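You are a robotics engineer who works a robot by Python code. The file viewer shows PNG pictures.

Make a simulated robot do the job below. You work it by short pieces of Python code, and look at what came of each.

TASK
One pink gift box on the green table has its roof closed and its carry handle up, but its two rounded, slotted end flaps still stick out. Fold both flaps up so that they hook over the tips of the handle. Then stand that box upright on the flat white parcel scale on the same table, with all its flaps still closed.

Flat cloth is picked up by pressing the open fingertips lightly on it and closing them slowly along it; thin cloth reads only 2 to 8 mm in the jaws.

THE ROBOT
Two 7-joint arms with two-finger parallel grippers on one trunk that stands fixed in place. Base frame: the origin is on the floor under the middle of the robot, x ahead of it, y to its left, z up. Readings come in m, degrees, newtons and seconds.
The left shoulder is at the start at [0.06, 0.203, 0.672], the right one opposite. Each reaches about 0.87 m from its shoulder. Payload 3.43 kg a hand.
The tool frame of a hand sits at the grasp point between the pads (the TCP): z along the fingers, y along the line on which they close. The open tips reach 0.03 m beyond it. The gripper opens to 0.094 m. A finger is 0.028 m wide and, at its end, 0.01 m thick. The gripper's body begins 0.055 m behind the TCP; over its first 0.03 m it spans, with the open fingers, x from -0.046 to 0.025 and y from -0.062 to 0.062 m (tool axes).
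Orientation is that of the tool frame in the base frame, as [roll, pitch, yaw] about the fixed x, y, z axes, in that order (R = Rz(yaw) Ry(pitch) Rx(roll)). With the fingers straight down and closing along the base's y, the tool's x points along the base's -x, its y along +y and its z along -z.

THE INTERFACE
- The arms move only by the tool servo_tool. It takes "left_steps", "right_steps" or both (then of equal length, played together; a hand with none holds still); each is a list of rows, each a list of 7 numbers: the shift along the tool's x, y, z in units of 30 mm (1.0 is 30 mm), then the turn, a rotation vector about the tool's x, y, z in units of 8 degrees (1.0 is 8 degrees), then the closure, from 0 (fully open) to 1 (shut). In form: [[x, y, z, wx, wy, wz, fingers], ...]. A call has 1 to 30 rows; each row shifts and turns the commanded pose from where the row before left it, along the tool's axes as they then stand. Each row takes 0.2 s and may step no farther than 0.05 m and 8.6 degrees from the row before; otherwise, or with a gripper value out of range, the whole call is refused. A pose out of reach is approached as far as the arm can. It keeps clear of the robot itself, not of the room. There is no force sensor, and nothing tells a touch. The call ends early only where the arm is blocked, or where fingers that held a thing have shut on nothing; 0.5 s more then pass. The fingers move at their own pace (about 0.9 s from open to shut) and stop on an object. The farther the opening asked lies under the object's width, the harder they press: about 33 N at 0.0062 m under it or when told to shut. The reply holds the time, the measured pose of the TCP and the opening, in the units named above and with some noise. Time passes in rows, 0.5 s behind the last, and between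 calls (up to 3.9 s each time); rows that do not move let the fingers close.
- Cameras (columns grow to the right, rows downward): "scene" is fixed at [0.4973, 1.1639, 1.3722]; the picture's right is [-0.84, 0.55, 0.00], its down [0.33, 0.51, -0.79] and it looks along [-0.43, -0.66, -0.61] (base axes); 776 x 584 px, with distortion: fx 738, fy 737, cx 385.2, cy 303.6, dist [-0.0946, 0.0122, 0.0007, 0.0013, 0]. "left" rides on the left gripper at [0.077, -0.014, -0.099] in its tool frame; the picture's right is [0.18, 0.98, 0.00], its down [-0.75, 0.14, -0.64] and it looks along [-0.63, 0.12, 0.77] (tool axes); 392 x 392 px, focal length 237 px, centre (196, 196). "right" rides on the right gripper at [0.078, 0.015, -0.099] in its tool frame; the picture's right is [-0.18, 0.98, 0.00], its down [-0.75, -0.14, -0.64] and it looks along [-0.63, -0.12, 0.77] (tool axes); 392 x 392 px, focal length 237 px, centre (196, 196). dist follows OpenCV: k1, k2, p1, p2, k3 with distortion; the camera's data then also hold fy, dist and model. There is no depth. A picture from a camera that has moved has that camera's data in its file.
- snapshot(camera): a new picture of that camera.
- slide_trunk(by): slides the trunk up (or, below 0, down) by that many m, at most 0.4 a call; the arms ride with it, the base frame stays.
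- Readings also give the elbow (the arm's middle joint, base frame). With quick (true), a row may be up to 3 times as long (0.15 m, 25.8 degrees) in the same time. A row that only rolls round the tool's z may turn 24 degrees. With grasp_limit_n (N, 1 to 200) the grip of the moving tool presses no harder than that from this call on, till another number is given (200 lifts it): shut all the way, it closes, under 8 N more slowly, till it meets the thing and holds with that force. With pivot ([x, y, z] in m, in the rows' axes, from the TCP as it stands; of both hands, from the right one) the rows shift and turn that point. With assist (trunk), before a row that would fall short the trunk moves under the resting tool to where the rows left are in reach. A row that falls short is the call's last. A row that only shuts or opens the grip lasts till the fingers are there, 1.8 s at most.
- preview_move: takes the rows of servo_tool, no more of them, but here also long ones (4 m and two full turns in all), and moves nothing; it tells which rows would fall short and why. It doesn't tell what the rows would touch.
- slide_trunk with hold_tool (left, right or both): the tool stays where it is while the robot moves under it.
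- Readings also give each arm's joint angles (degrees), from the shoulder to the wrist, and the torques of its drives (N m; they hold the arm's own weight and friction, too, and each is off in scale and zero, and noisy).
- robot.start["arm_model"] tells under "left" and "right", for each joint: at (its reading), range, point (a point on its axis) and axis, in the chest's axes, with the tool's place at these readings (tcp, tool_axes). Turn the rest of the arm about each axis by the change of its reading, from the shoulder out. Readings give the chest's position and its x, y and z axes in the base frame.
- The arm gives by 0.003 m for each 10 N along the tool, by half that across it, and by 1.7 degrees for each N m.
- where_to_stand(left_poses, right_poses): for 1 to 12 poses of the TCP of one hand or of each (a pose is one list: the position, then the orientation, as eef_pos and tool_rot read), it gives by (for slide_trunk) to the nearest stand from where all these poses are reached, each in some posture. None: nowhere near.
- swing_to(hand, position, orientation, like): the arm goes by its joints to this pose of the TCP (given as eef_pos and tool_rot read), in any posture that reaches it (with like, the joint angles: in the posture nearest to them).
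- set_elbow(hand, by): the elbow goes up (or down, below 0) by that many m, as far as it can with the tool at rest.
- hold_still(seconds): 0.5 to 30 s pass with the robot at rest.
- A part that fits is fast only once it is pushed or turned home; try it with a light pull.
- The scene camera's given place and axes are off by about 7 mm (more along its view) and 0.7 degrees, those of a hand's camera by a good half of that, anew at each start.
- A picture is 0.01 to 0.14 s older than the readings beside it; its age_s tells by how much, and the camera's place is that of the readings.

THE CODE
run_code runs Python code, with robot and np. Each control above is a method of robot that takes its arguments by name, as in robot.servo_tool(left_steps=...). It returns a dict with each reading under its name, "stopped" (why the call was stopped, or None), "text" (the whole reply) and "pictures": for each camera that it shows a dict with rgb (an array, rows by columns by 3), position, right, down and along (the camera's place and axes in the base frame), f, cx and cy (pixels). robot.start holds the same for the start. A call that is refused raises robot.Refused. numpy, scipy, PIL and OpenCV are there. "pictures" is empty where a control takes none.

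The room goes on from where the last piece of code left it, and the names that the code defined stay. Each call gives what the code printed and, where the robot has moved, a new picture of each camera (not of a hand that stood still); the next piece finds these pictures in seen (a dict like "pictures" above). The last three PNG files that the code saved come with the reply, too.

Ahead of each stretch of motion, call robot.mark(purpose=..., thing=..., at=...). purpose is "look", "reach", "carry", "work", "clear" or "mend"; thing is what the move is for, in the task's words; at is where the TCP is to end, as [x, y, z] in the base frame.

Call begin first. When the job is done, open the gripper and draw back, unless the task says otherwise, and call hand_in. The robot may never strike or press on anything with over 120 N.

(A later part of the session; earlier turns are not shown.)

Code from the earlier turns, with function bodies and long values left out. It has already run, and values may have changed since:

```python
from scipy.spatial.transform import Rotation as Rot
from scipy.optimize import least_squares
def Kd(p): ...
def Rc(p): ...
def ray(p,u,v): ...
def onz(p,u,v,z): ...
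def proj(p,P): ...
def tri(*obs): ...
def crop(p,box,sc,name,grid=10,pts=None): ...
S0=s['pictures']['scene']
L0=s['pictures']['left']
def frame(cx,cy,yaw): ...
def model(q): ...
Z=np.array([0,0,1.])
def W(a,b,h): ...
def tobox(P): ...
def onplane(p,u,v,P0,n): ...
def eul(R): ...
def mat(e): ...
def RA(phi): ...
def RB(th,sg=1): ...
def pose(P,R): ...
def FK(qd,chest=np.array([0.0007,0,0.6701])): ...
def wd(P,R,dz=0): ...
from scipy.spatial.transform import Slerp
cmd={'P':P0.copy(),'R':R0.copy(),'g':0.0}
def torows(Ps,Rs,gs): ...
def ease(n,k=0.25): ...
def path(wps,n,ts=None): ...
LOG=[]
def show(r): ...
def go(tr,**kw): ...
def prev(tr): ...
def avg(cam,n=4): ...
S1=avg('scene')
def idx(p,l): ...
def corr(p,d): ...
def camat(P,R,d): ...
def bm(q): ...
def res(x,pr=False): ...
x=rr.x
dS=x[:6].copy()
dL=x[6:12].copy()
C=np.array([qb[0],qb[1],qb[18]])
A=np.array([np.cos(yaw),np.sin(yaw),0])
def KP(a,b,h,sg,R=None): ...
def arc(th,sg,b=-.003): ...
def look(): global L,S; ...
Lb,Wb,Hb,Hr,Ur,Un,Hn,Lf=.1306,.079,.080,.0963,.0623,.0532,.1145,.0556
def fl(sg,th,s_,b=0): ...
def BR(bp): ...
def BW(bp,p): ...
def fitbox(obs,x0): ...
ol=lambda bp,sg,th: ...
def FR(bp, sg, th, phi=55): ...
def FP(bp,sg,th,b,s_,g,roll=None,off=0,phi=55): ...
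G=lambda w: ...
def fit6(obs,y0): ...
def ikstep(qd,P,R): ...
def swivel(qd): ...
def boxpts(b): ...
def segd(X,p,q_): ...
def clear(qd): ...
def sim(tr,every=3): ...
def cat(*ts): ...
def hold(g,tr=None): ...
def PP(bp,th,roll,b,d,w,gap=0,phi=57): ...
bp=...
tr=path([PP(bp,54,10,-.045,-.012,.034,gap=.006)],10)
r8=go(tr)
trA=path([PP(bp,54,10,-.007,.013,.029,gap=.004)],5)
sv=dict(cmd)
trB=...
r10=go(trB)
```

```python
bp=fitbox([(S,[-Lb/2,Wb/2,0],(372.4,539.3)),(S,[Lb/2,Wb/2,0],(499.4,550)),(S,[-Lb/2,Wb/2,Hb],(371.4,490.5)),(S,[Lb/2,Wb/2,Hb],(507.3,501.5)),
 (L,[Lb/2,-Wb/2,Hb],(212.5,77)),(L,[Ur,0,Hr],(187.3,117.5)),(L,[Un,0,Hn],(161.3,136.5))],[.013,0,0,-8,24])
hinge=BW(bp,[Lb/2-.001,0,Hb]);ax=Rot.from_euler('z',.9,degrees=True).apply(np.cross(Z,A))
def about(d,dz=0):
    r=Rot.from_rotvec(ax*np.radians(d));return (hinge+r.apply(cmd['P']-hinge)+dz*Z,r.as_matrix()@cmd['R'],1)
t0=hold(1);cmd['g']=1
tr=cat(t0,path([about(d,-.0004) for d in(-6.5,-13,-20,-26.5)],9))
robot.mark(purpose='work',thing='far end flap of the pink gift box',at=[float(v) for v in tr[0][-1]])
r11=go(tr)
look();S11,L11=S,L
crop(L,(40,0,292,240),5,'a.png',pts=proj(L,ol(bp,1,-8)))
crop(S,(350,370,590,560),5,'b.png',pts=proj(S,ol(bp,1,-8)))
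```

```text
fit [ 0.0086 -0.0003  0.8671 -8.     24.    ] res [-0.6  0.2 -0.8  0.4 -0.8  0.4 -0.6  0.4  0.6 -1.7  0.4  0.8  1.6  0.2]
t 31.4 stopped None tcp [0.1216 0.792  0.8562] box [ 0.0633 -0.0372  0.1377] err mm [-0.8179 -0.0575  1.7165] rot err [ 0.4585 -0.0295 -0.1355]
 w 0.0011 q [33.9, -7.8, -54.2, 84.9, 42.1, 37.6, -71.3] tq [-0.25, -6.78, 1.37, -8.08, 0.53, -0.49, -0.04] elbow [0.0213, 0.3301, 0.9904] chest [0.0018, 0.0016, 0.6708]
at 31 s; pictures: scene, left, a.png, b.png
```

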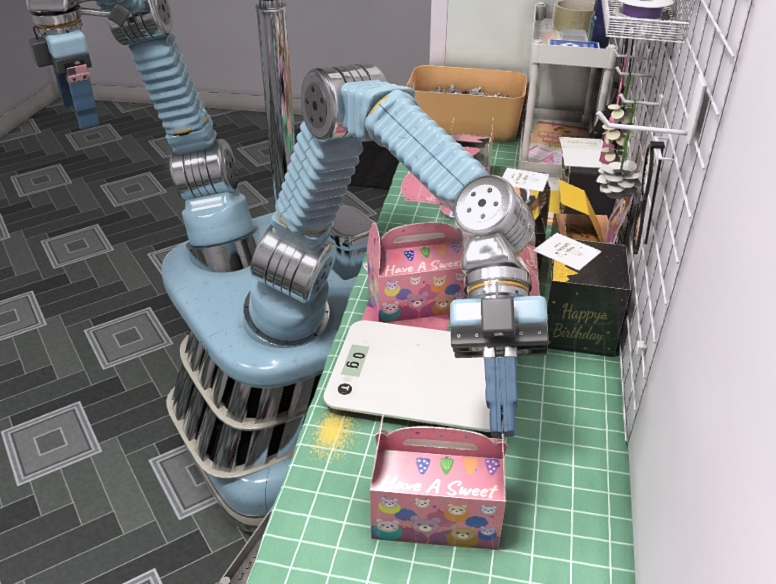

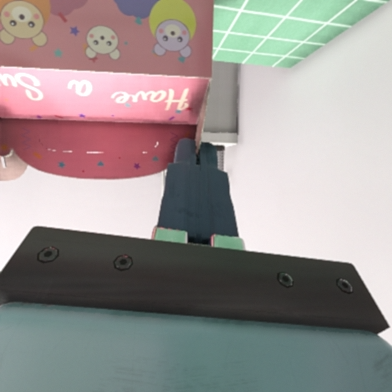

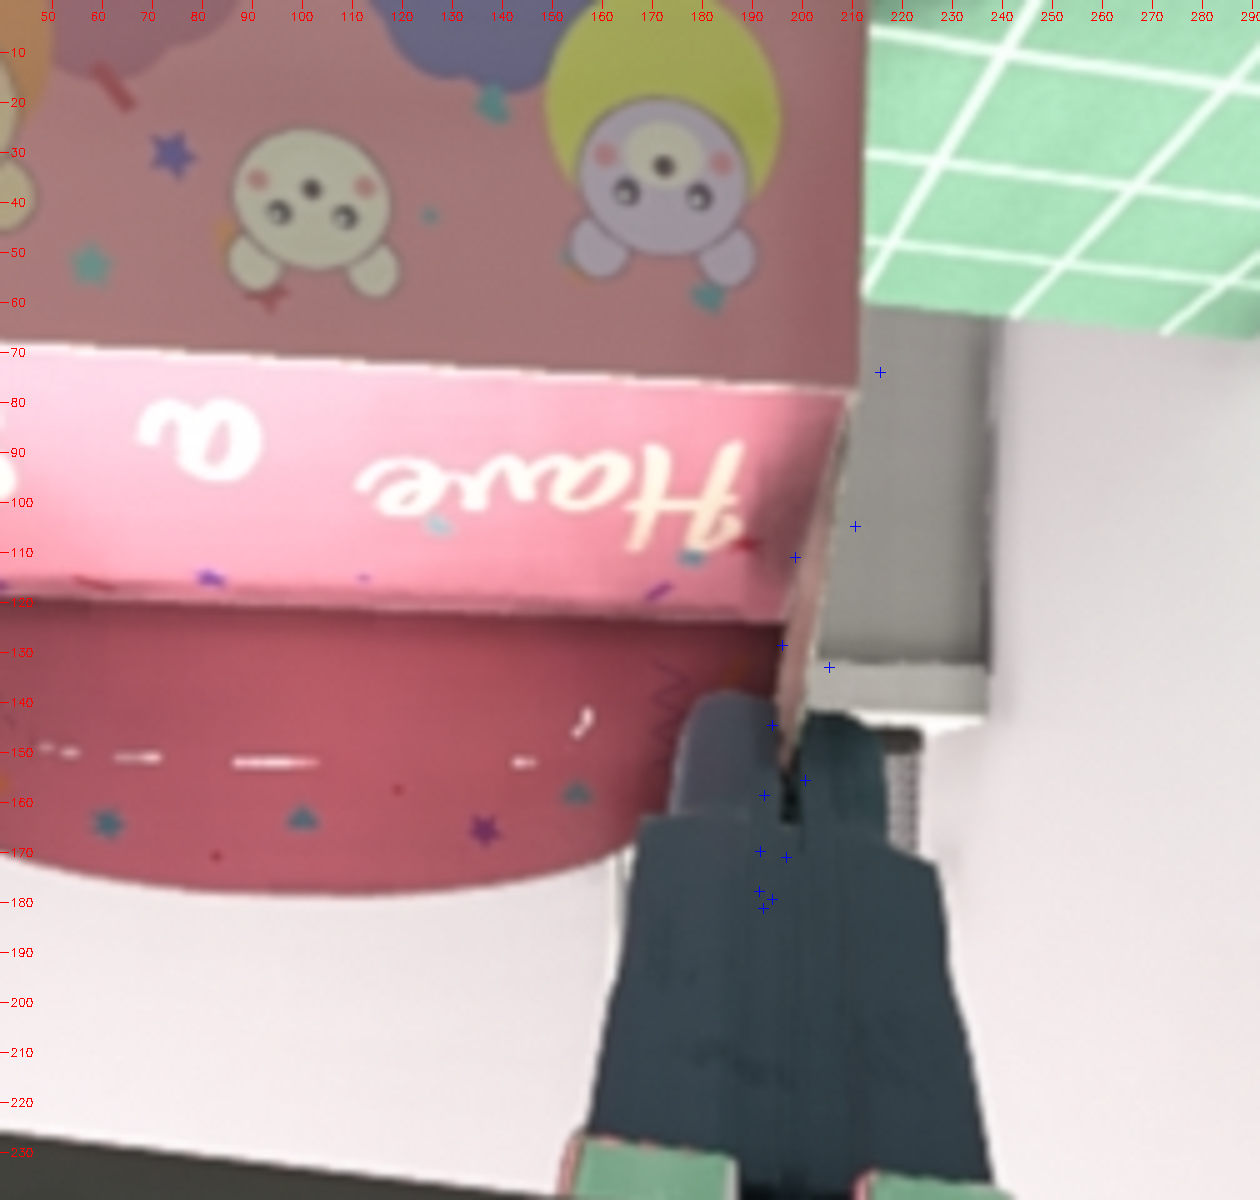

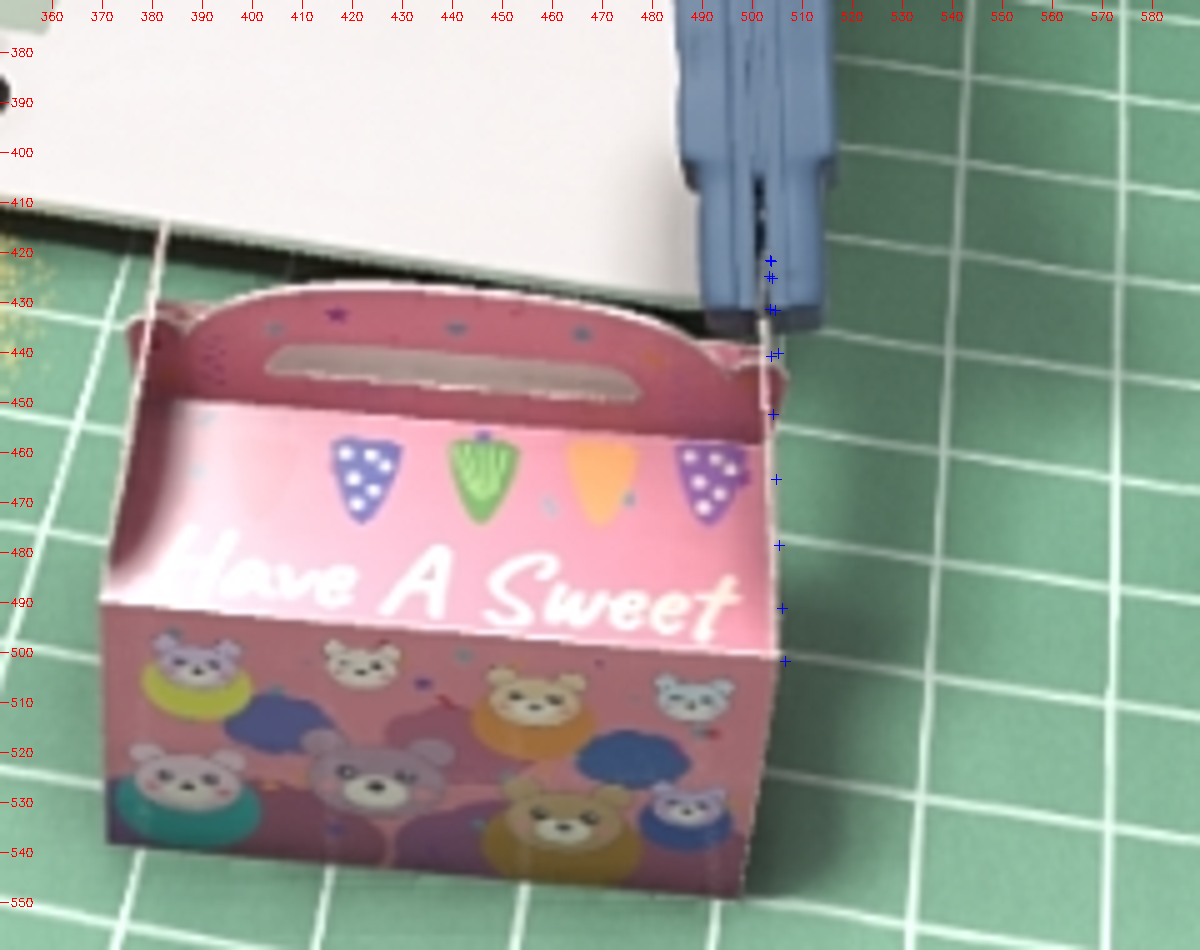

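```python
bp=np.array([.007,-.001,.9,-8,-8])
t0=hold(G(.016));cmd['g']=G(.016)
tr=cat(t0,path([FP(bp,1,-8,-.034,.060,G(.022),phi=57)],4))
robot.mark(purpose='clear',thing='far end flap of the pink gift box',at=[float(v) for v in tr[0][-1]])
r12=go(tr)
look();S12,L12=S,L
crop(L,(0,0,252,240),5,'a.png')
crop(S,(350,370,590,560),5,'b.png')
Rb=lambda th,yw=0:Rot.from_euler('z',bp[2]+yw,degrees=True).as_matrix()@RB(th,-1)
tr=path([(BW(bp,[-.005,-.016,.178]),Rb(56,-35),G(.036)),(BW(bp,[-.022,0,.168]),Rb(54,-4),G(.036)),(BW(bp,[-.012,0,.135]),Rb(52),G(.024))],19)
sim(tr,2);prev(tr);print([round(wd(P,R),3) for P,R in zip(tr[0],tr[1])])
```

```text
t 33.1 stopped None tcp [0.1131 0.7761 0.8882] box [ 0.0596 -0.0548  0.1697] err mm [ 0.3326 -1.4695  2.4814] rot err [ 0.3005 -0.23   -0.1059]
 w 0.0209 q [37.3, -11.7, -48.3, 83.3, 34.0, 39.8, -64.0] tq [-0.47, -6.5, 1.59, -8.29, 0.59, -0.57, -0.09] elbow [0.0073, 0.316, 0.9962] chest [0.0017, 0.0015, 0.6708]
0 [ 39. -11. -46.  84.  32.  38. -61.] -12 {'box2': (0.154, 'upper'), 'box3': (0.106, 'cam'), 'peg': (0.122, 'fore'), 'black': (0.117, 'cam')}
2 [ 47. -12. -35.  86.  23.  32. -48.] -12 {'box2': (0.16, 'upper'), 'box3': (0.119, 'cam'), 'peg': (0.144, 'fore'), 'black': (0.138, 'cam')}
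4 [ 66. -12. -13.  89.   6.  26. -21.] -8 {'box2': (0.168, 'fore'), 'box3': (0.15, 'cam'), 'peg': (0.18, 'hand'), 'black': (0.179, 'cam')}
6 [ 91. -12.  14.  89. -16.  27.  13.] -2 {'box2': (0.173, 'upper'), 'box3': (0.19, 'cam'), 'peg': (0.217, 'hand'), 'black': (0.224, 'cam')}
8 [110. -11.  36.  85. -34.  35.  41.] 1 {'box2': (0.172, 'upper'), 'box3': (0.232, 'cam'), 'peg': (0.247, 'hand'), 'black': (0.268, 'cam')}
10 [119.  -7.  55.  79. -51.  50.  62.] -4 {'box2': (0.156, 'upper'), 'box3': (0.273, 'cam'), 'peg': (0.271, 'hand'), 'black': (0.294, 'hand')}
12 [108.   8.  66.  70. -75.  77.  78.] -27 {'box2': (0.105, 'upper'), 'box3': (0.243, 'upper'), 'peg': (0.292, 'hand'), 'black': (0.299, 'upper')}
14 [ 89.  19.  61.  58. -89.  97.  83.] -41 {'box2': (0.069, 'upper'), 'box3': (0.223, 'upper'), 'peg': (0.296, 'fore'), 'black': (0.272, 'upper')}
16 [ 83.  23.  59.  52. -92. 103.  86.] -45 {'box2': (0.066, 'upper'), 'box3': (0.211, 'upper'), 'peg': (0.299, 'fore'), 'black': (0.267, 'upper')}
18 [ 85.  24.  59.  54. -91. 103.  89.] -45 {'box2': (0.06, 'upper'), 'box3': (0.204, 'upper'), 'peg': (0.296, 'fore'), 'black': (0.26, 'upper')}
every row is in reach
[np.float64(0.54), np.float64(0.536), np.float64(0.532), np.float64(0.527), np.float64(0.523), np.float64(0.522), np.float64(0.524), np.float64(0.528), np.float64(0.535), np.float64(0.544), np.float64(0.555), np.float64(0.568), np.float64(0.583), np.float64(0.598), np.float64(0.613), np.float64(0.624), np.float64(0.624), np.float64(0.622), np.float64(0.621)]
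at 33 s; pictures: scene, left, a.png, b.png
```

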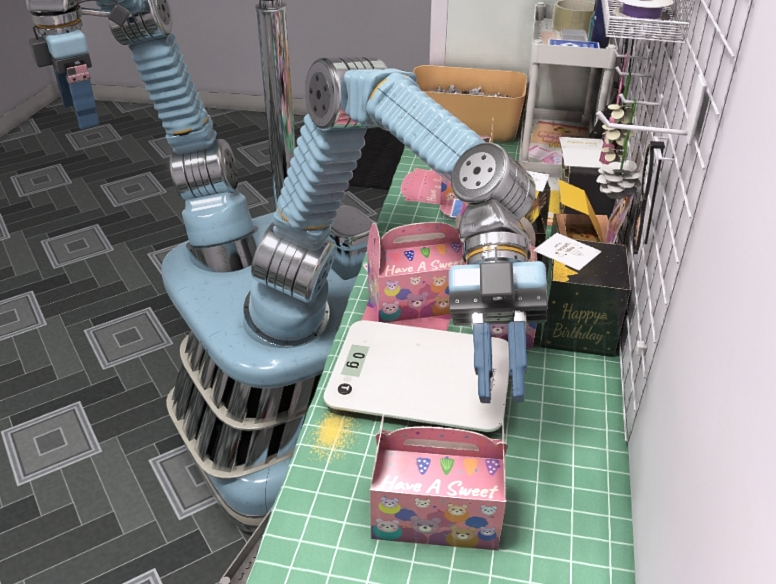

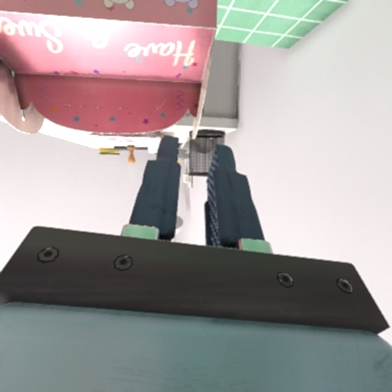

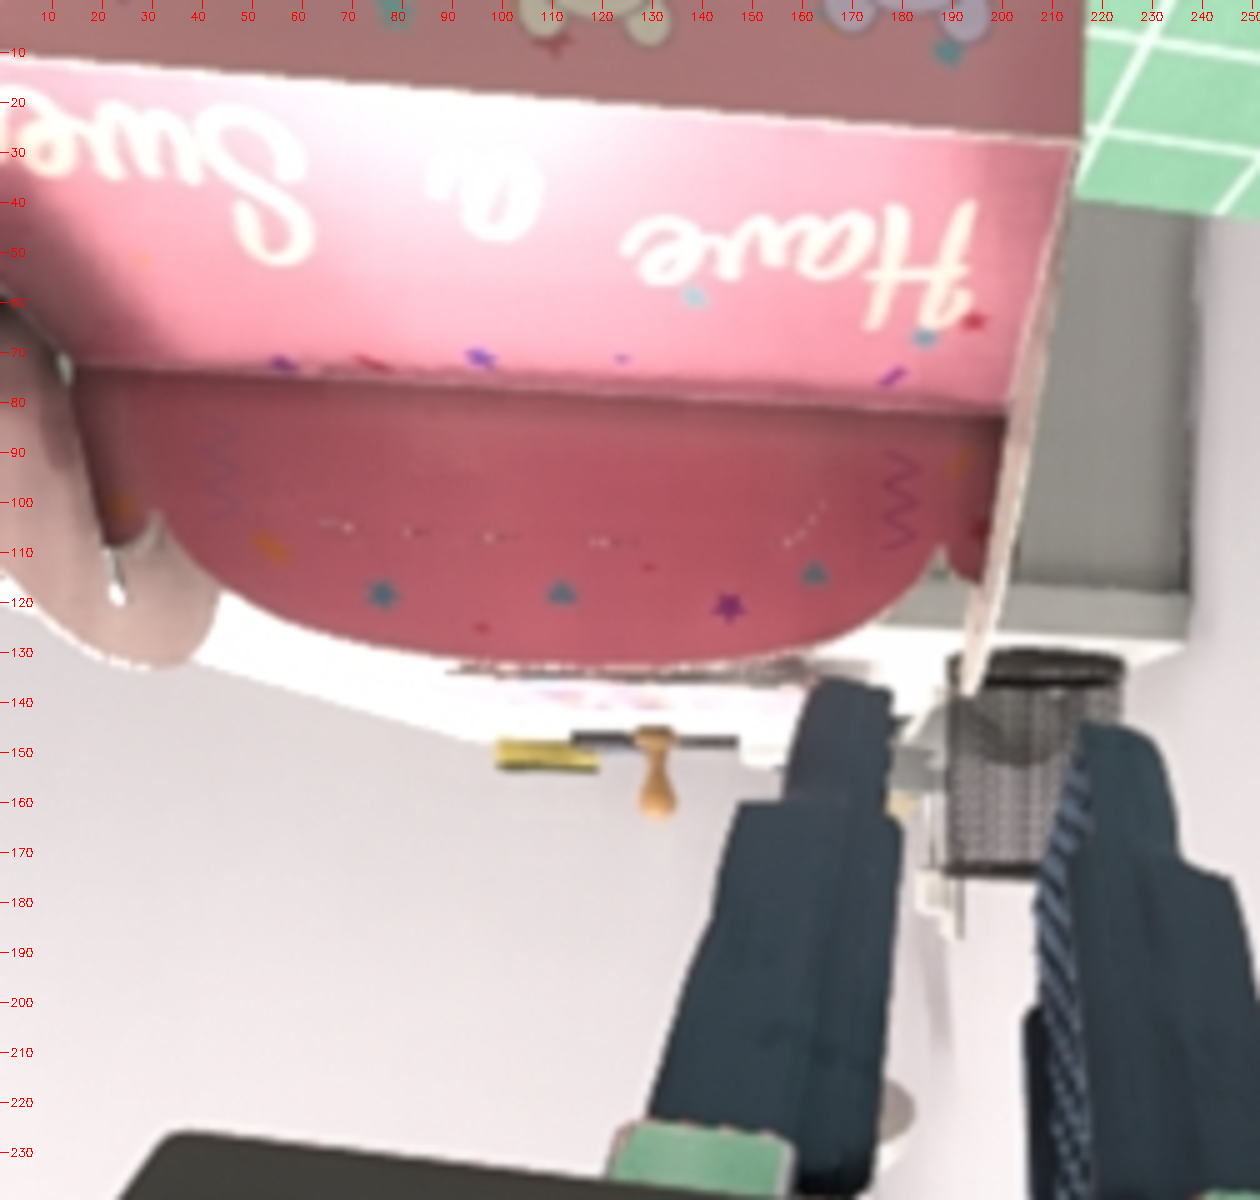

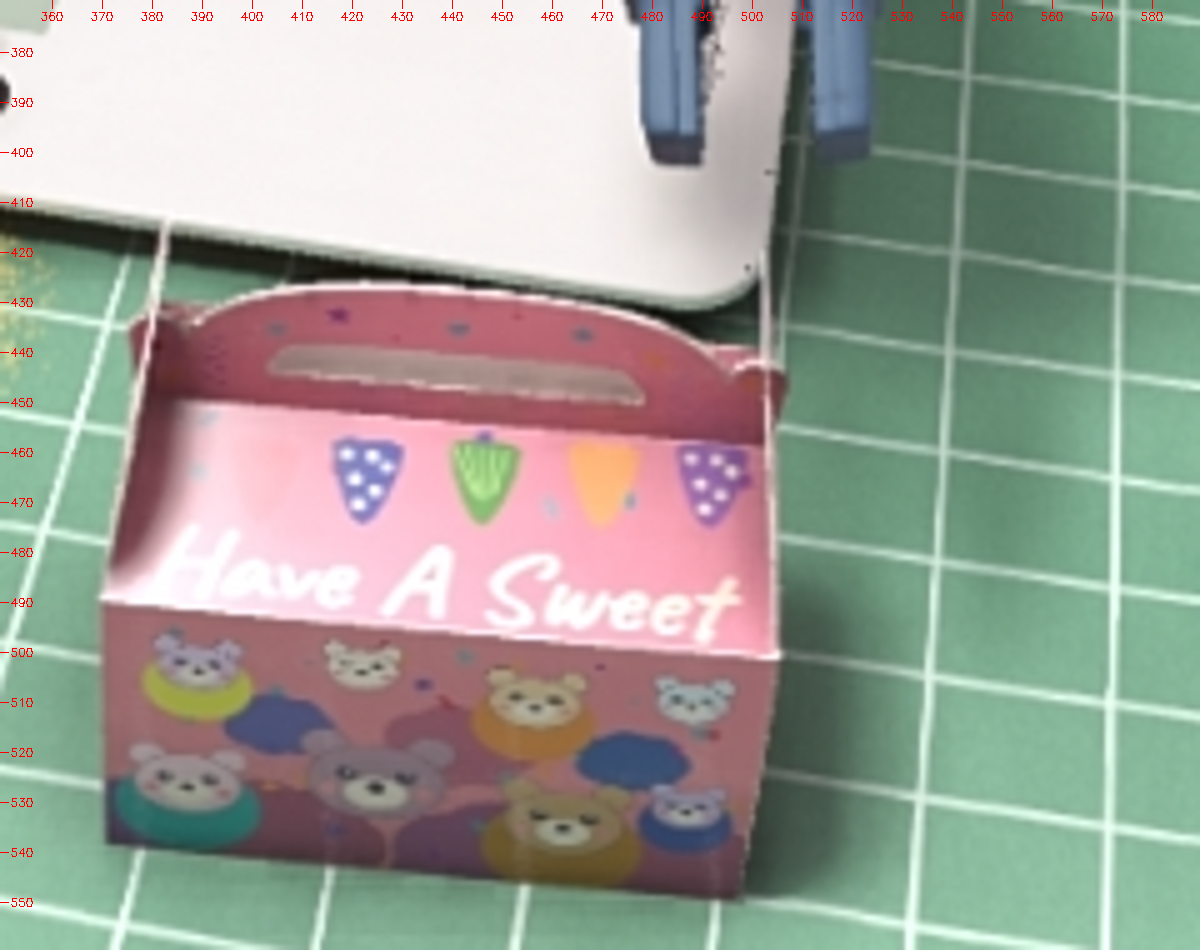

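```python
bp=fitbox([(S,[-Lb/2,Wb/2,0],(370.8,538)),(S,[Lb/2,Wb/2,0],(498,549.3)),(S,[-Lb/2,Wb/2,Hb],(369.6,489.3)),(S,[Lb/2,Wb/2,Hb],(505.6,501)),
 (L,[Lb/2,-Wb/2,Hb],(215.7,28.3)),(L,[-Un,0,Hn],(31,101.3)),(L,[Un,0,Hn],(187.7,108)),(S,lambda y:fl(-1,y[3],Lf),(382,421)),(S,lambda y:fl(1,y[4],Lf),(502.7,431))],[.013,0,0,-8,-8])
def iksw(P,R,sw,q0):
    def f(qd):
        p,r,_=FK(qd);return np.r_[(P-p)*1000,np.degrees(Rot.from_matrix(R@r.T).as_rotvec())*3,swivel(qd)-sw]
    r=least_squares(f,np.array(q0,float));return r.x
for th in (50,56):
  Pg,Rg=BW(bp,[-.012,0,.135]),Rb(th)
  for sw in (-40,-30,-20,-10,0,10,20):
    qq=iksw(Pg,Rg,sw,[85,24,59,54,-91,103,89]);print(th,sw,np.round(qq),FK(qq)[2][3],clear(qq)['box2'])
qq=np.array(r10['left_joint angles']);Pp,Rp=np.array(r10['left_eef_pos']),mat(r10['left_tool_rot']);P,R=np.array(r11['left_eef_pos']),mat(r11['left_tool_rot']);sl=Slerp([0,1],Rot.from_matrix([Rp,R]))
for u in np.linspace(0,1,10)[1:]: qq=ikstep(qq,Pp+(P-Pp)*u,sl(u).as_matrix())
print(qq,swivel(qq),swivel(r11['left_joint angles']));print(r11['text'][:400])
```

```text
fit [ 0.0069 -0.001   0.584  -8.8553 -7.0427] res [-0.7  0.5 -1.3  0.6 -0.8  0.5 -1.   0.4  1.2 -1.9  0.3  0.1  0.9  0.4 -0.1  0.6 -0.  -0.2]
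50 -40 [ 82.  23.  51.  53. -85. 100.  88.] [0.1102 0.4462 0.9104] (0.068, 'upper')
50 -30 [ 73.  20.  34.  53. -76.  96.  87.] [0.1216 0.4335 0.9201] (0.083, 'upper')
50 -20 [ 61.  18.  13.  53. -67.  91.  86.] [0.1353 0.4212 0.9274] (0.098, 'upper')
50 -10 [ 47.  18.  -9.  53. -58.  87.  84.] [0.1508 0.4099 0.9318] (0.113, 'upper')
50 0 [ 34.  19. -30.  53. -49.  84.  81.] [0.1677 0.3997 0.9333] (0.127, 'upper')
50 10 [ 25.  22. -48.  53. -40.  80.  77.] [0.1853 0.391  0.9318] (0.139, 'upper')
50 20 [ 19.  25. -62.  53. -30.  78.  74.] [0.2033 0.3841 0.9274] (0.15, 'upper')
56 -40 [ 83.  22.  53.  58. -91. 100.  91.] [0.1064 0.4458 0.9116] (0.066, 'upper')
56 -30 [ 74.  19.  36.  58. -82.  95.  91.] [0.119  0.4314 0.9227] (0.082, 'upper')
56 -20 [ 60.  17.  14.  58. -73.  91.  90.] [0.1341 0.4175 0.9309] (0.099, 'upper')
56 -10 [ 45.  17. -10.  58. -65.  86.  88.] [0.1512 0.4045 0.9359] (0.116, 'upper')
56 0 [ 31.  19. -32.  58. -56.  82.  86.] [0.1697 0.3927 0.9375] (0.131, 'upper')
56 10 [ 21.  22. -51.  58. -47.  78.  82.] [0.1893 0.3825 0.9359] (0.144, 'upper')
56 20 [ 14.  26. -65.  58. -37.  74.  78.] [0.2091 0.3742 0.9309] (0.156, 'upper')
[ 32.1035  -7.5925 -55.9297  84.7777  42.0733  37.5814 -71.3129] -8.053738268410369 -8.09817125875871
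t: 31.4
left_eef_pos: [0.1216, 0.792, 0.8562]
left_tool_rot: [165.3, 56.1, -141.8]
left_gripper_width: 0.0011
left_joint angles: [33.9, -7.8, -54.2, 84.9, 42.1, 37.6, -71.3]
left_joint torques: [-0.25, -6.78, 1.37, -8.08, 0.53, -0.49, -0.04]
left_elbow: [0.0213, 0.3301, 0.9904]
right_eef_pos: [0.3126, 0.0119, 0.9595]
right_tool_rot: [-179.9, -0.1, -180.0]
right_gripper_width: 0.0943
right_joint an
at 33 s; pictures: none, as the robot has not moved
```

```python
bp[2]=.8
def handpts(P,R,w=.03):
    pts=[[x_,y_,z_] for x_ in(-.014,.014) for y_ in(-w/2-.012,-w/2,w/2,w/2+.012) for z_ in(.03,.01,-.01,-.03)]
    pts+=[[x_,y_,z_] for x_ in(-.046,.025) for y_ in np.linspace(-.062,.062,7) for z_ in(-.055,-.085)]
    pts+=[[x_,y_,z_] for x_ in(.07,.1) for y_ in(-.03,0) for z_ in(-.09,-.12)]
    return P+np.array(pts)@R.T
me=np.array(ol(bp,-1,-8)+ol(bp,1,-8)+[BW(bp,[a,0,.134]) for a in np.linspace(-.04,.04,17)])
q0_=np.array(r12['left_joint angles'])
for hh,sw in ((.18,-10),(.18,-15),(.19,-12)):
    Ppre,Rpre=BW(bp,[-.035,0,hh]),Rb(55)
    qlike=iksw(Ppre,Rpre,sw,[47,18,-9,53,-58,87,84]);print(hh,sw,np.round(qlike),wd(Ppre,Rpre))
    for u in np.linspace(0,1,11):
        qq=q0_+(qlike-q0_)*u;P,R,_=FK(qq);hp=handpts(P,R,.021)
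        print(' ',round(u,1),tobox(P),'low',round(hp[:,2].min()-C[2],3),'d',round(np.linalg.norm(hp[:,None]-me,axis=2).min(),3),min(clear(qq).values()))
```

```text
0.18 -10 [ 40.  19. -12.  46. -63.  93.  81.] 0.636314430445386
  0.0 [ 0.0589 -0.0555  0.1707] low 0.131 d 0.025 (0.102, 'cam')
  0.1 [ 0.0317 -0.0398  0.1602] low 0.129 d 0.011 (0.124, 'cam')
  0.2 [ 0.0108 -0.029   0.1491] low 0.117 d 0.004 (0.139, 'upper')
  0.3 [-0.0038 -0.0218  0.1395] low 0.107 d 0.005 (0.133, 'upper')
  0.4 [-0.0129 -0.0168  0.133 ] low 0.099 d 0.003 (0.128, 'upper')
  0.5 [-0.0178 -0.013   0.1307] low 0.096 d 0.005 (0.124, 'upper')
  0.6 [-0.0199 -0.0097  0.1331] low 0.097 d 0.004 (0.121, 'upper')
  0.7 [-0.0207 -0.0066  0.1399] low 0.103 d 0.003 (0.12, 'upper')
  0.8 [-0.0217 -0.0037  0.1507] low 0.115 d 0.002 (0.12, 'upper')
  0.9 [-0.0239 -0.0015  0.1644] low 0.131 d 0.008 (0.121, 'upper')
  1.0 [-0.0281 -0.0005  0.18  ] low 0.15 d 0.02 (0.123, 'upper')
0.18 -15 [ 46.  19.  -2.  46. -68.  95.  82.] 0.636314430445386
  0.0 [ 0.0589 -0.0555  0.1707] low 0.131 d 0.025 (0.102, 'cam')
  0.1 [ 0.0283 -0.039   0.1607] low 0.129 d 0.014 (0.126, 'cam')
  0.2 [ 0.0049 -0.0279  0.1496] low 0.117 d 0.005 (0.14, 'upper')
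  0.3 [-0.0113 -0.0206  0.14  ] low 0.107 d 0.006 (0.134, 'upper')
  0.4 [-0.0211 -0.0156  0.1336] low 0.099 d 0.003 (0.129, 'upper')
  0.5 [-0.0261 -0.0117  0.1314] low 0.096 d 0.004 (0.124, 'upper')
  0.6 [-0.0277 -0.0082  0.134 ] low 0.097 d 0.001 (0.12, 'upper')
  0.7 [-0.0276 -0.005   0.1411] low 0.104 d 0.005 (0.118, 'upper')
  0.8 [-0.027  -0.0023  0.1518] low 0.116 d 0.003 (0.117, 'upper')
  0.9 [-0.027  -0.0006  0.1652] low 0.132 d 0.009 (0.116, 'upper')
  1.0 [-0.0281 -0.0005  0.18  ] low 0.15 d 0.02 (0.117, 'upper')
0.19 -12 [ 42.  20.  -8.  42. -65.  95.  79.] 0.641786275424553
  0.0 [ 0.0589 -0.0555  0.1707] low 0.131 d 0.025 (0.102, 'cam')
  0.1 [ 0.0305 -0.0388  0.1623] low 0.131 d 0.012 (0.126, 'cam')
  0.2 [ 0.0087 -0.0272  0.1528] low 0.121 d 0.008 (0.139, 'upper')
  0.3 [-0.0064 -0.0193  0.1447] low 0.112 d 0.008 (0.133, 'upper')
  0.4 [-0.0158 -0.0137  0.1397] low 0.105 d 0.006 (0.128, 'upper')
  0.5 [-0.0207 -0.0094  0.1387] low 0.103 d 0.004 (0.123, 'upper')
  0.6 [-0.0227 -0.0058  0.1422] low 0.106 d 0.007 (0.12, 'upper')
  0.7 [-0.0233 -0.0028  0.15  ] low 0.113 d 0.002 (0.119, 'upper')
  0.8 [-0.0238 -0.0006  0.1613] low 0.125 d 0.009 (0.118, 'upper')
  0.9 [-0.0252  0.0003  0.1751] low 0.142 d 0.014 (0.119, 'upper')
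  1.0 [-0.0281 -0.0005  0.19  ] low 0.16 d 0.029 (0.121, 'upper')
at 33 s; pictures: none, as the robot has not moved
```

```python
def simfull(tr,q0=None,w=.03):
    qq=np.array(LOG[-1]['left_joint angles'] if q0 is None else q0,float);mc=9;md=9;mw=0
    for P,R in zip(tr[0],tr[1]):
        qq=ikstep(qq,P,R);mc=min(mc,min(clear(qq).values())[0]);mw=max(mw,wd(P,R))
        md=min(md,np.linalg.norm(handpts(P,R,w)[:,None]-me,axis=2).min())
    return np.round(qq),round(swivel(qq)),mc,round(md,3),round(mw,3)
for tm,ym in ((56,-45),(45,-45),(38,-45),(33,-60),(30,-75),(65,-45),(70,-25)):
  for te in (53,):
    tr=path([(BW(bp,[.0,-.022,.182]),Rb(tm,ym),G(.036)),(BW(bp,[-.024,0,.168]),Rb(te+1,-3),G(.036)),(BW(bp,[-.012,0,.135]),Rb(te),G(.024))],20)
    print(tm,ym,te,simfull(tr))
```

```text
56 -45 53 (array([ 85.,  24.,  57.,  55., -91., 102.,  90.]), -44, 0.062, np.float64(0.015), np.float64(0.626))
45 -45 53 (array([ 69.,  19.,  27.,  55., -76.,  94.,  89.]), -26, 0.089, np.float64(0.015), np.float64(0.626))
38 -45 53 (array([ 57.,  18.,   9.,  55., -68.,  90.,  87.]), -18, 0.102, np.float64(0.015), np.float64(0.626))
33 -60 53 (array([ 44.,  18., -13.,  55., -60.,  86.,  85.]), -9, 0.106, np.float64(0.015), np.float64(0.626))
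30 -75 53 (array([ 33.,  19., -31.,  55., -53.,  83.,  83.]), 0, 0.107, np.float64(0.014), np.float64(0.625))
65 -45 53 (array([193., -32.,  98.,  55., -18.,  73.,  69.]), 36, 0.106, np.float64(0.015), np.float64(0.626))
70 -25 53 (array([192., -36.,  90.,  55.,  -9.,  72.,  65.]), 44, 0.105, np.float64(0.015), np.float64(0.626))
at 33 s; pictures: none, as the robot has not moved
```

```python
tr=path([(BW(bp,[.0,-.022,.184]),Rb(38,-48),G(.036)),(BW(bp,[-.024,0,.170]),Rb(54,-2),G(.036)),(BW(bp,[-.012,0,.134]),Rb(52),G(.02))],20)
print(simfull(tr));pv=robot.preview_move(left_steps=torows(*tr))['text'];print(pv)
if 'every row is in reach' in pv:
    robot.mark(purpose='reach',thing='carry handle of the pink gift box',at=[float(v) for v in tr[0][-1]])
    r13=go(tr);print(clear(r13['left_joint angles']),swivel(r13['left_joint angles']))
    look();S13,L13=S,L
    crop(L,(70,0,322,240),5,'a.png',pts=proj(L,[BW(bp,[a,0,.132]) for a in(-.02,0,.02)]))
    crop(S,(300,310,560,560),5,'b.png')
```

```text
(array([ 56.,  18.,   7.,  54., -67.,  90.,  87.]), -17, 0.103, np.float64(0.015), np.float64(0.629))
every row is in reach
t 37.5 stopped None tcp [0.1984 0.7751 0.8536] box [-0.0063 -0.0007  0.1351] err mm [-1.2479  0.1916  1.1047] rot err [-0.0256  0.1997 -0.1772]
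 w 0.0198 q [47.7, 16.9, -6.5, 54.7, -61.5, 87.5, 85.7] tq [-3.16, -17.78, 0.75, -6.86, -1.04, -0.2, 0.03] elbow [0.1462, 0.4072, 0.9329] chest [0.0022, 0.0017, 0.6708]
{'box2': (0.112, 'upper'), 'box3': (0.269, 'upper'), 'peg': (0.321, 'hand'), 'black': (0.325, 'hand')} -11.451638178320446
at 38 s; pictures: scene, left, a.png, b.png
```

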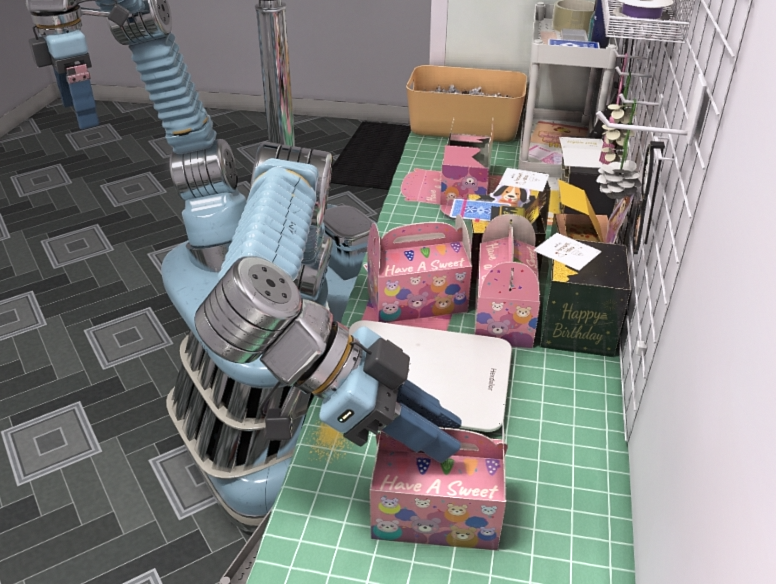

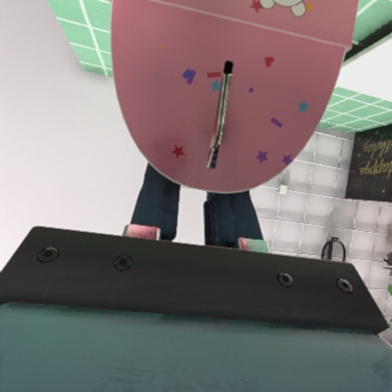

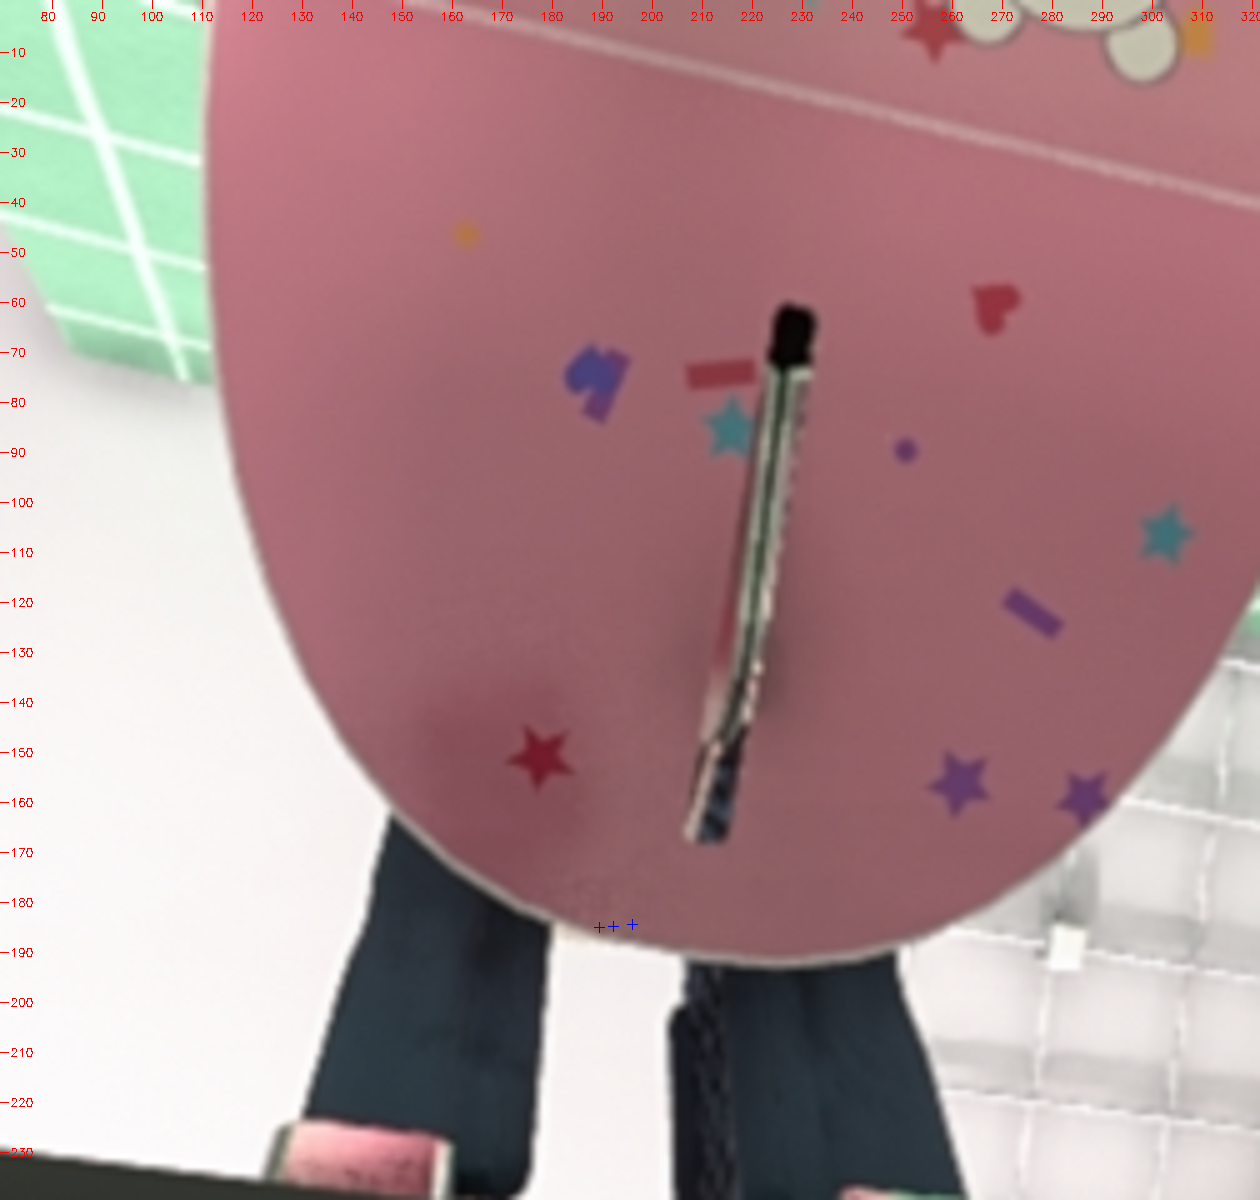

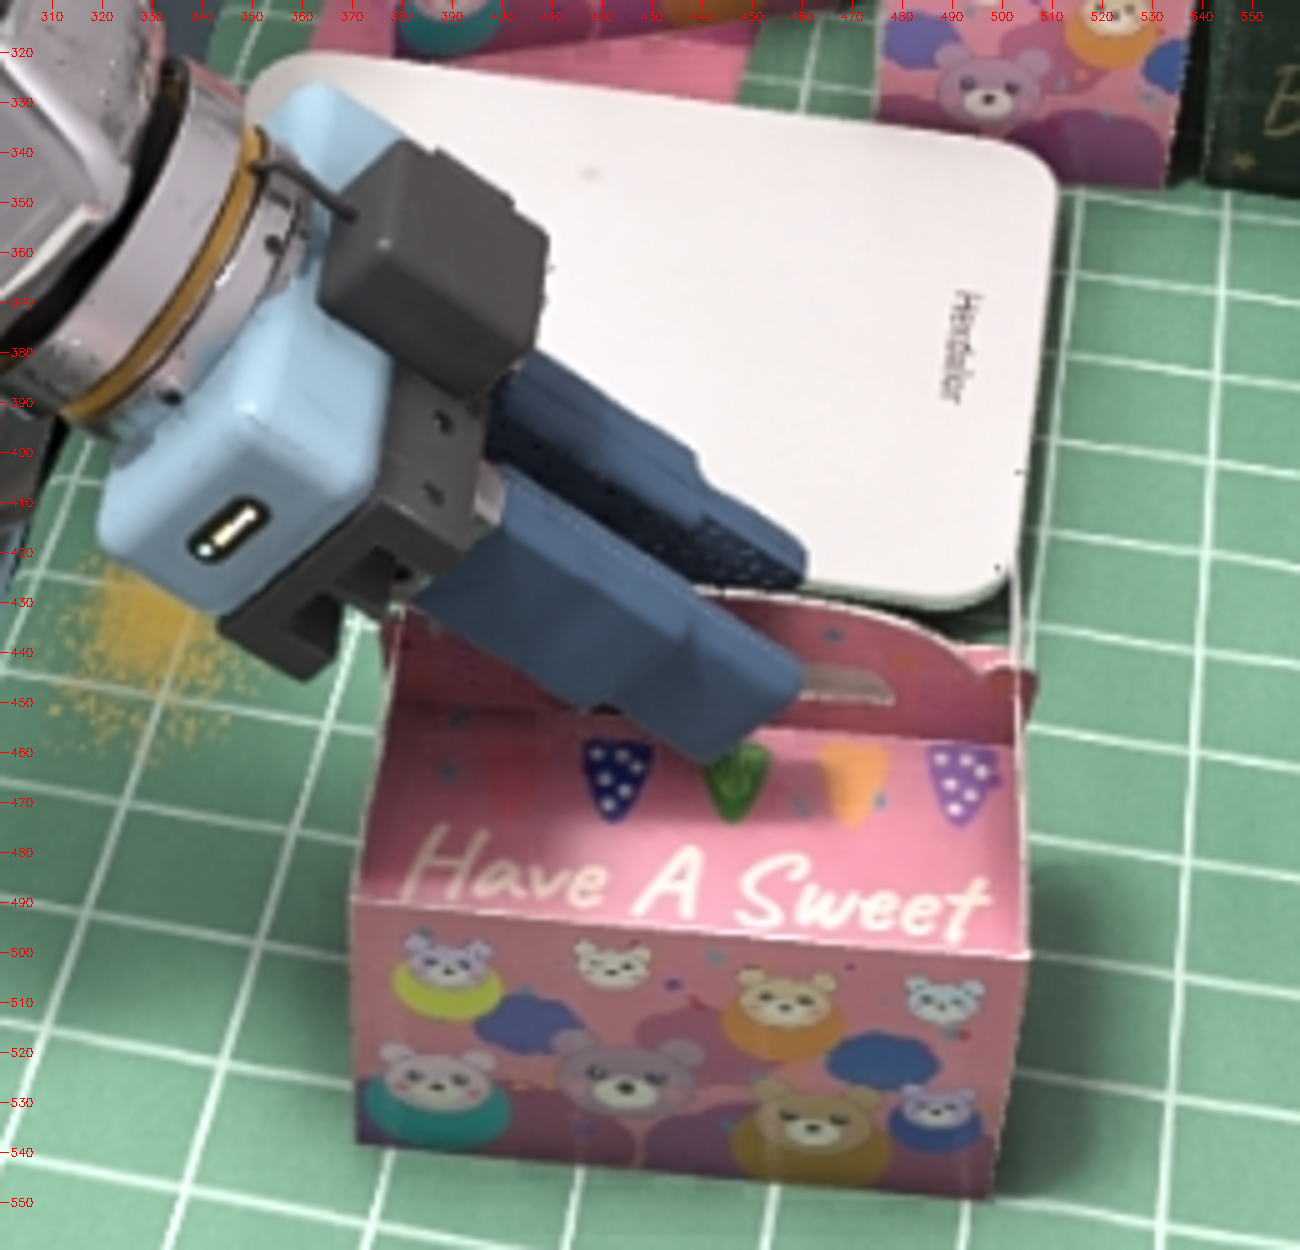

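```python
Sc=corr(S0,dS);L0c=corr(corr(L0,x[12:18]),dL)
X,e=tri((Sc,344.3,388.6),(L0c,391.5,42.8));print(tobox(X),e)
for hs in (.012,.016,.02,.024):
    z=C[2]+hs
    eS=[tobox(onz(Sc,u,v,z))[:2] for u,v in [(328,381),(323.3,394)]];eL=[tobox(onz(L0c,u,v,z))[:2] for u,v in [(355,1),(361.5,38),(367,62)]]
    print(hs,np.array(eS).ravel(),np.array(eL).ravel(), tobox(onz(Sc,344.3,388.6,z))[:2],tobox(onz(L0c,391.5,42.8,z))[:2])
hs=tobox(X)[2]
cs=np.array([tobox(onz(Sc,u,v,C[2]+hs)) for u,v in [(352,319),(513,338),(501.5,431),(320,404.5)]]);print(cs,cs.mean(0))
print('display',[tobox(onz(Sc,u,v,C[2]+hs)) for u,v in [(368.5,346.5),(359,376)]])
print('slot',[mat(r13['left_tool_rot']).T@(onplane(L,u,v,BW(bp,fl(-1,-8,.03)),A*np.cos(.14)-Z*np.sin(.14))-r13['left_eef_pos']) for u,v in[(229,60.5),(210.5,168)]])
crop(dict(Sc,rgb=S1['rgb']),(310,370,400,430),12,'a.png')
crop(dict(Sc,rgb=S1['rgb']),(450,390,540,450),12,'b.png')
```

```text
[-0.1165 -0.159   0.0193] [np.float64(0.0004446177958408195), np.float64(0.00044461779584073464)]
0.012 [-0.1411 -0.1773 -0.1427 -0.1536] [-0.1342 -0.2217 -0.1384 -0.1824 -0.1403 -0.1521] [-0.1184 -0.1662] [-0.1127 -0.1551]
0.016 [-0.1401 -0.1731 -0.1417 -0.1496] [-0.1358 -0.223  -0.1399 -0.1842 -0.1418 -0.1543] [-0.1176 -0.1621] [-0.1145 -0.1573]
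0.02 [-0.1392 -0.169  -0.1407 -0.1456] [-0.1374 -0.2244 -0.1415 -0.186  -0.1433 -0.1565] [-0.1168 -0.158 ] [-0.1164 -0.1594]
0.024 [-0.1382 -0.1649 -0.1397 -0.1416] [-0.139  -0.2257 -0.143  -0.1879 -0.1448 -0.1587] [-0.1159 -0.154 ] [-0.1182 -0.1616]
[[-0.1289 -0.2959  0.0193]
 [ 0.0911 -0.2809  0.0193]
 [ 0.0755 -0.1104  0.0193]
 [-0.1415 -0.128   0.0193]] [-0.0259 -0.2038  0.0193]
display [array([-0.0983, -0.241 ,  0.0193]), array([-0.1023, -0.1833,  0.0193])]
slot [array([ 0.0643,  0.0001, -0.0134]), array([ 0.0347,  0.    , -0.0306])]
at 38 s; pictures: a.png, b.png
```

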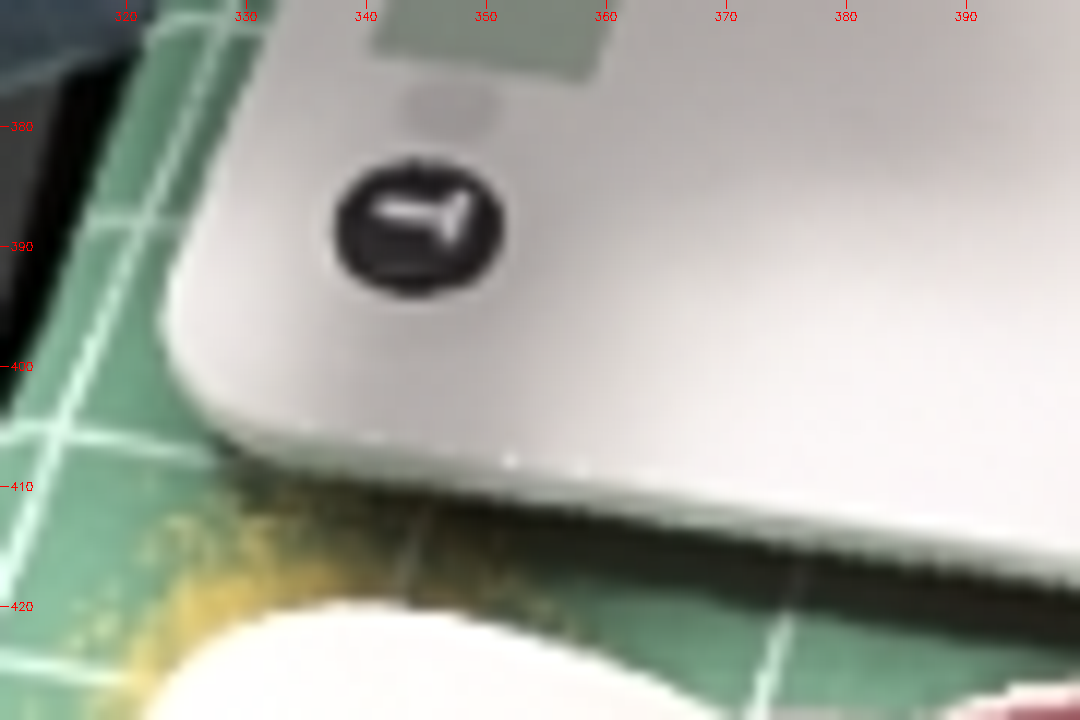

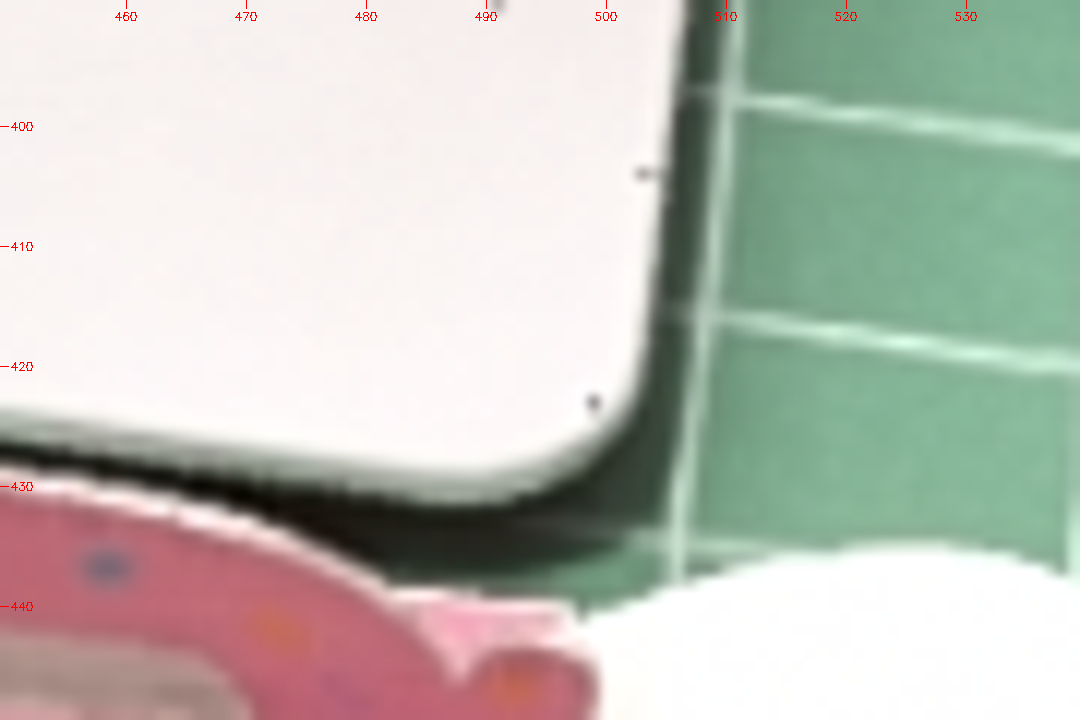

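```python
Pg,Rg=cmd['P'].copy(),cmd['R'].copy();Bc=BW(bp,[0,0,0])
def CP(a,b,h,dy,g=1):
    r=Rot.from_euler('z',dy,degrees=True);return (W(a,b,h)+r.apply(Pg-Bc),r.as_matrix()@Rg,g)
gsave=cmd['g'];t0=hold(1);cmd['g']=1
trC=path([CP(.004,-.017,.024,-.5),CP(.0,-.055,.050,-1.5),CP(-.012,-.165,.052,-4.5),CP(-.015,-.202,.027,-5)],14)
print(simfull(trC));pv=robot.preview_move(left_steps=torows(*trC))['text'];print(pv);cmd['g']=gsave
if 'every row is in reach' in pv and simfull(trC)[2]>.08:
    robot.mark(purpose='carry',thing='pink gift box to the parcel scale',at=[float(v) for v in CP(-.015,-.202,.019,-5)[0]])
    r14=go(cat(t0,trC),grasp_limit_n=25)
    look();S14,L14=S,L
    crop(L,(0,0,392,240),3,'a.png',grid=20)
    bq=np.array([-.015,-.202,-4.2])
    crop(S,(300,220,560,450),5,'b.png',pts=proj(S,[BW(bq,[sg*Lb/2,Wb/2,h+.027]) for sg in(-1,1) for h in(0,Hb)]))
```

```text
(array([ 43., -22.,  -3., 104., -67.,  85.,  94.]), -22, 0.112, np.float64(0.005), np.float64(0.621))
every row is in reach
t 41.6 stopped None tcp [0.0846 0.6088 0.881 ] box [-0.0264 -0.2012  0.1625] err mm [0.5984 1.6984 1.5047] rot err [-0.3256  0.2002 -0.1767]
 w 0.0046 q [45.8, -22.2, -1.7, 103.2, -66.1, 84.9, 93.5] tq [-1.09, -7.15, 2.69, -6.8, -1.04, 0.1, 0.03] elbow [-0.0067, 0.2533, 1.0068] chest [0.0019, 0.0013, 0.6704]
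at 42 s; pictures: scene, left, a.png, b.png
```

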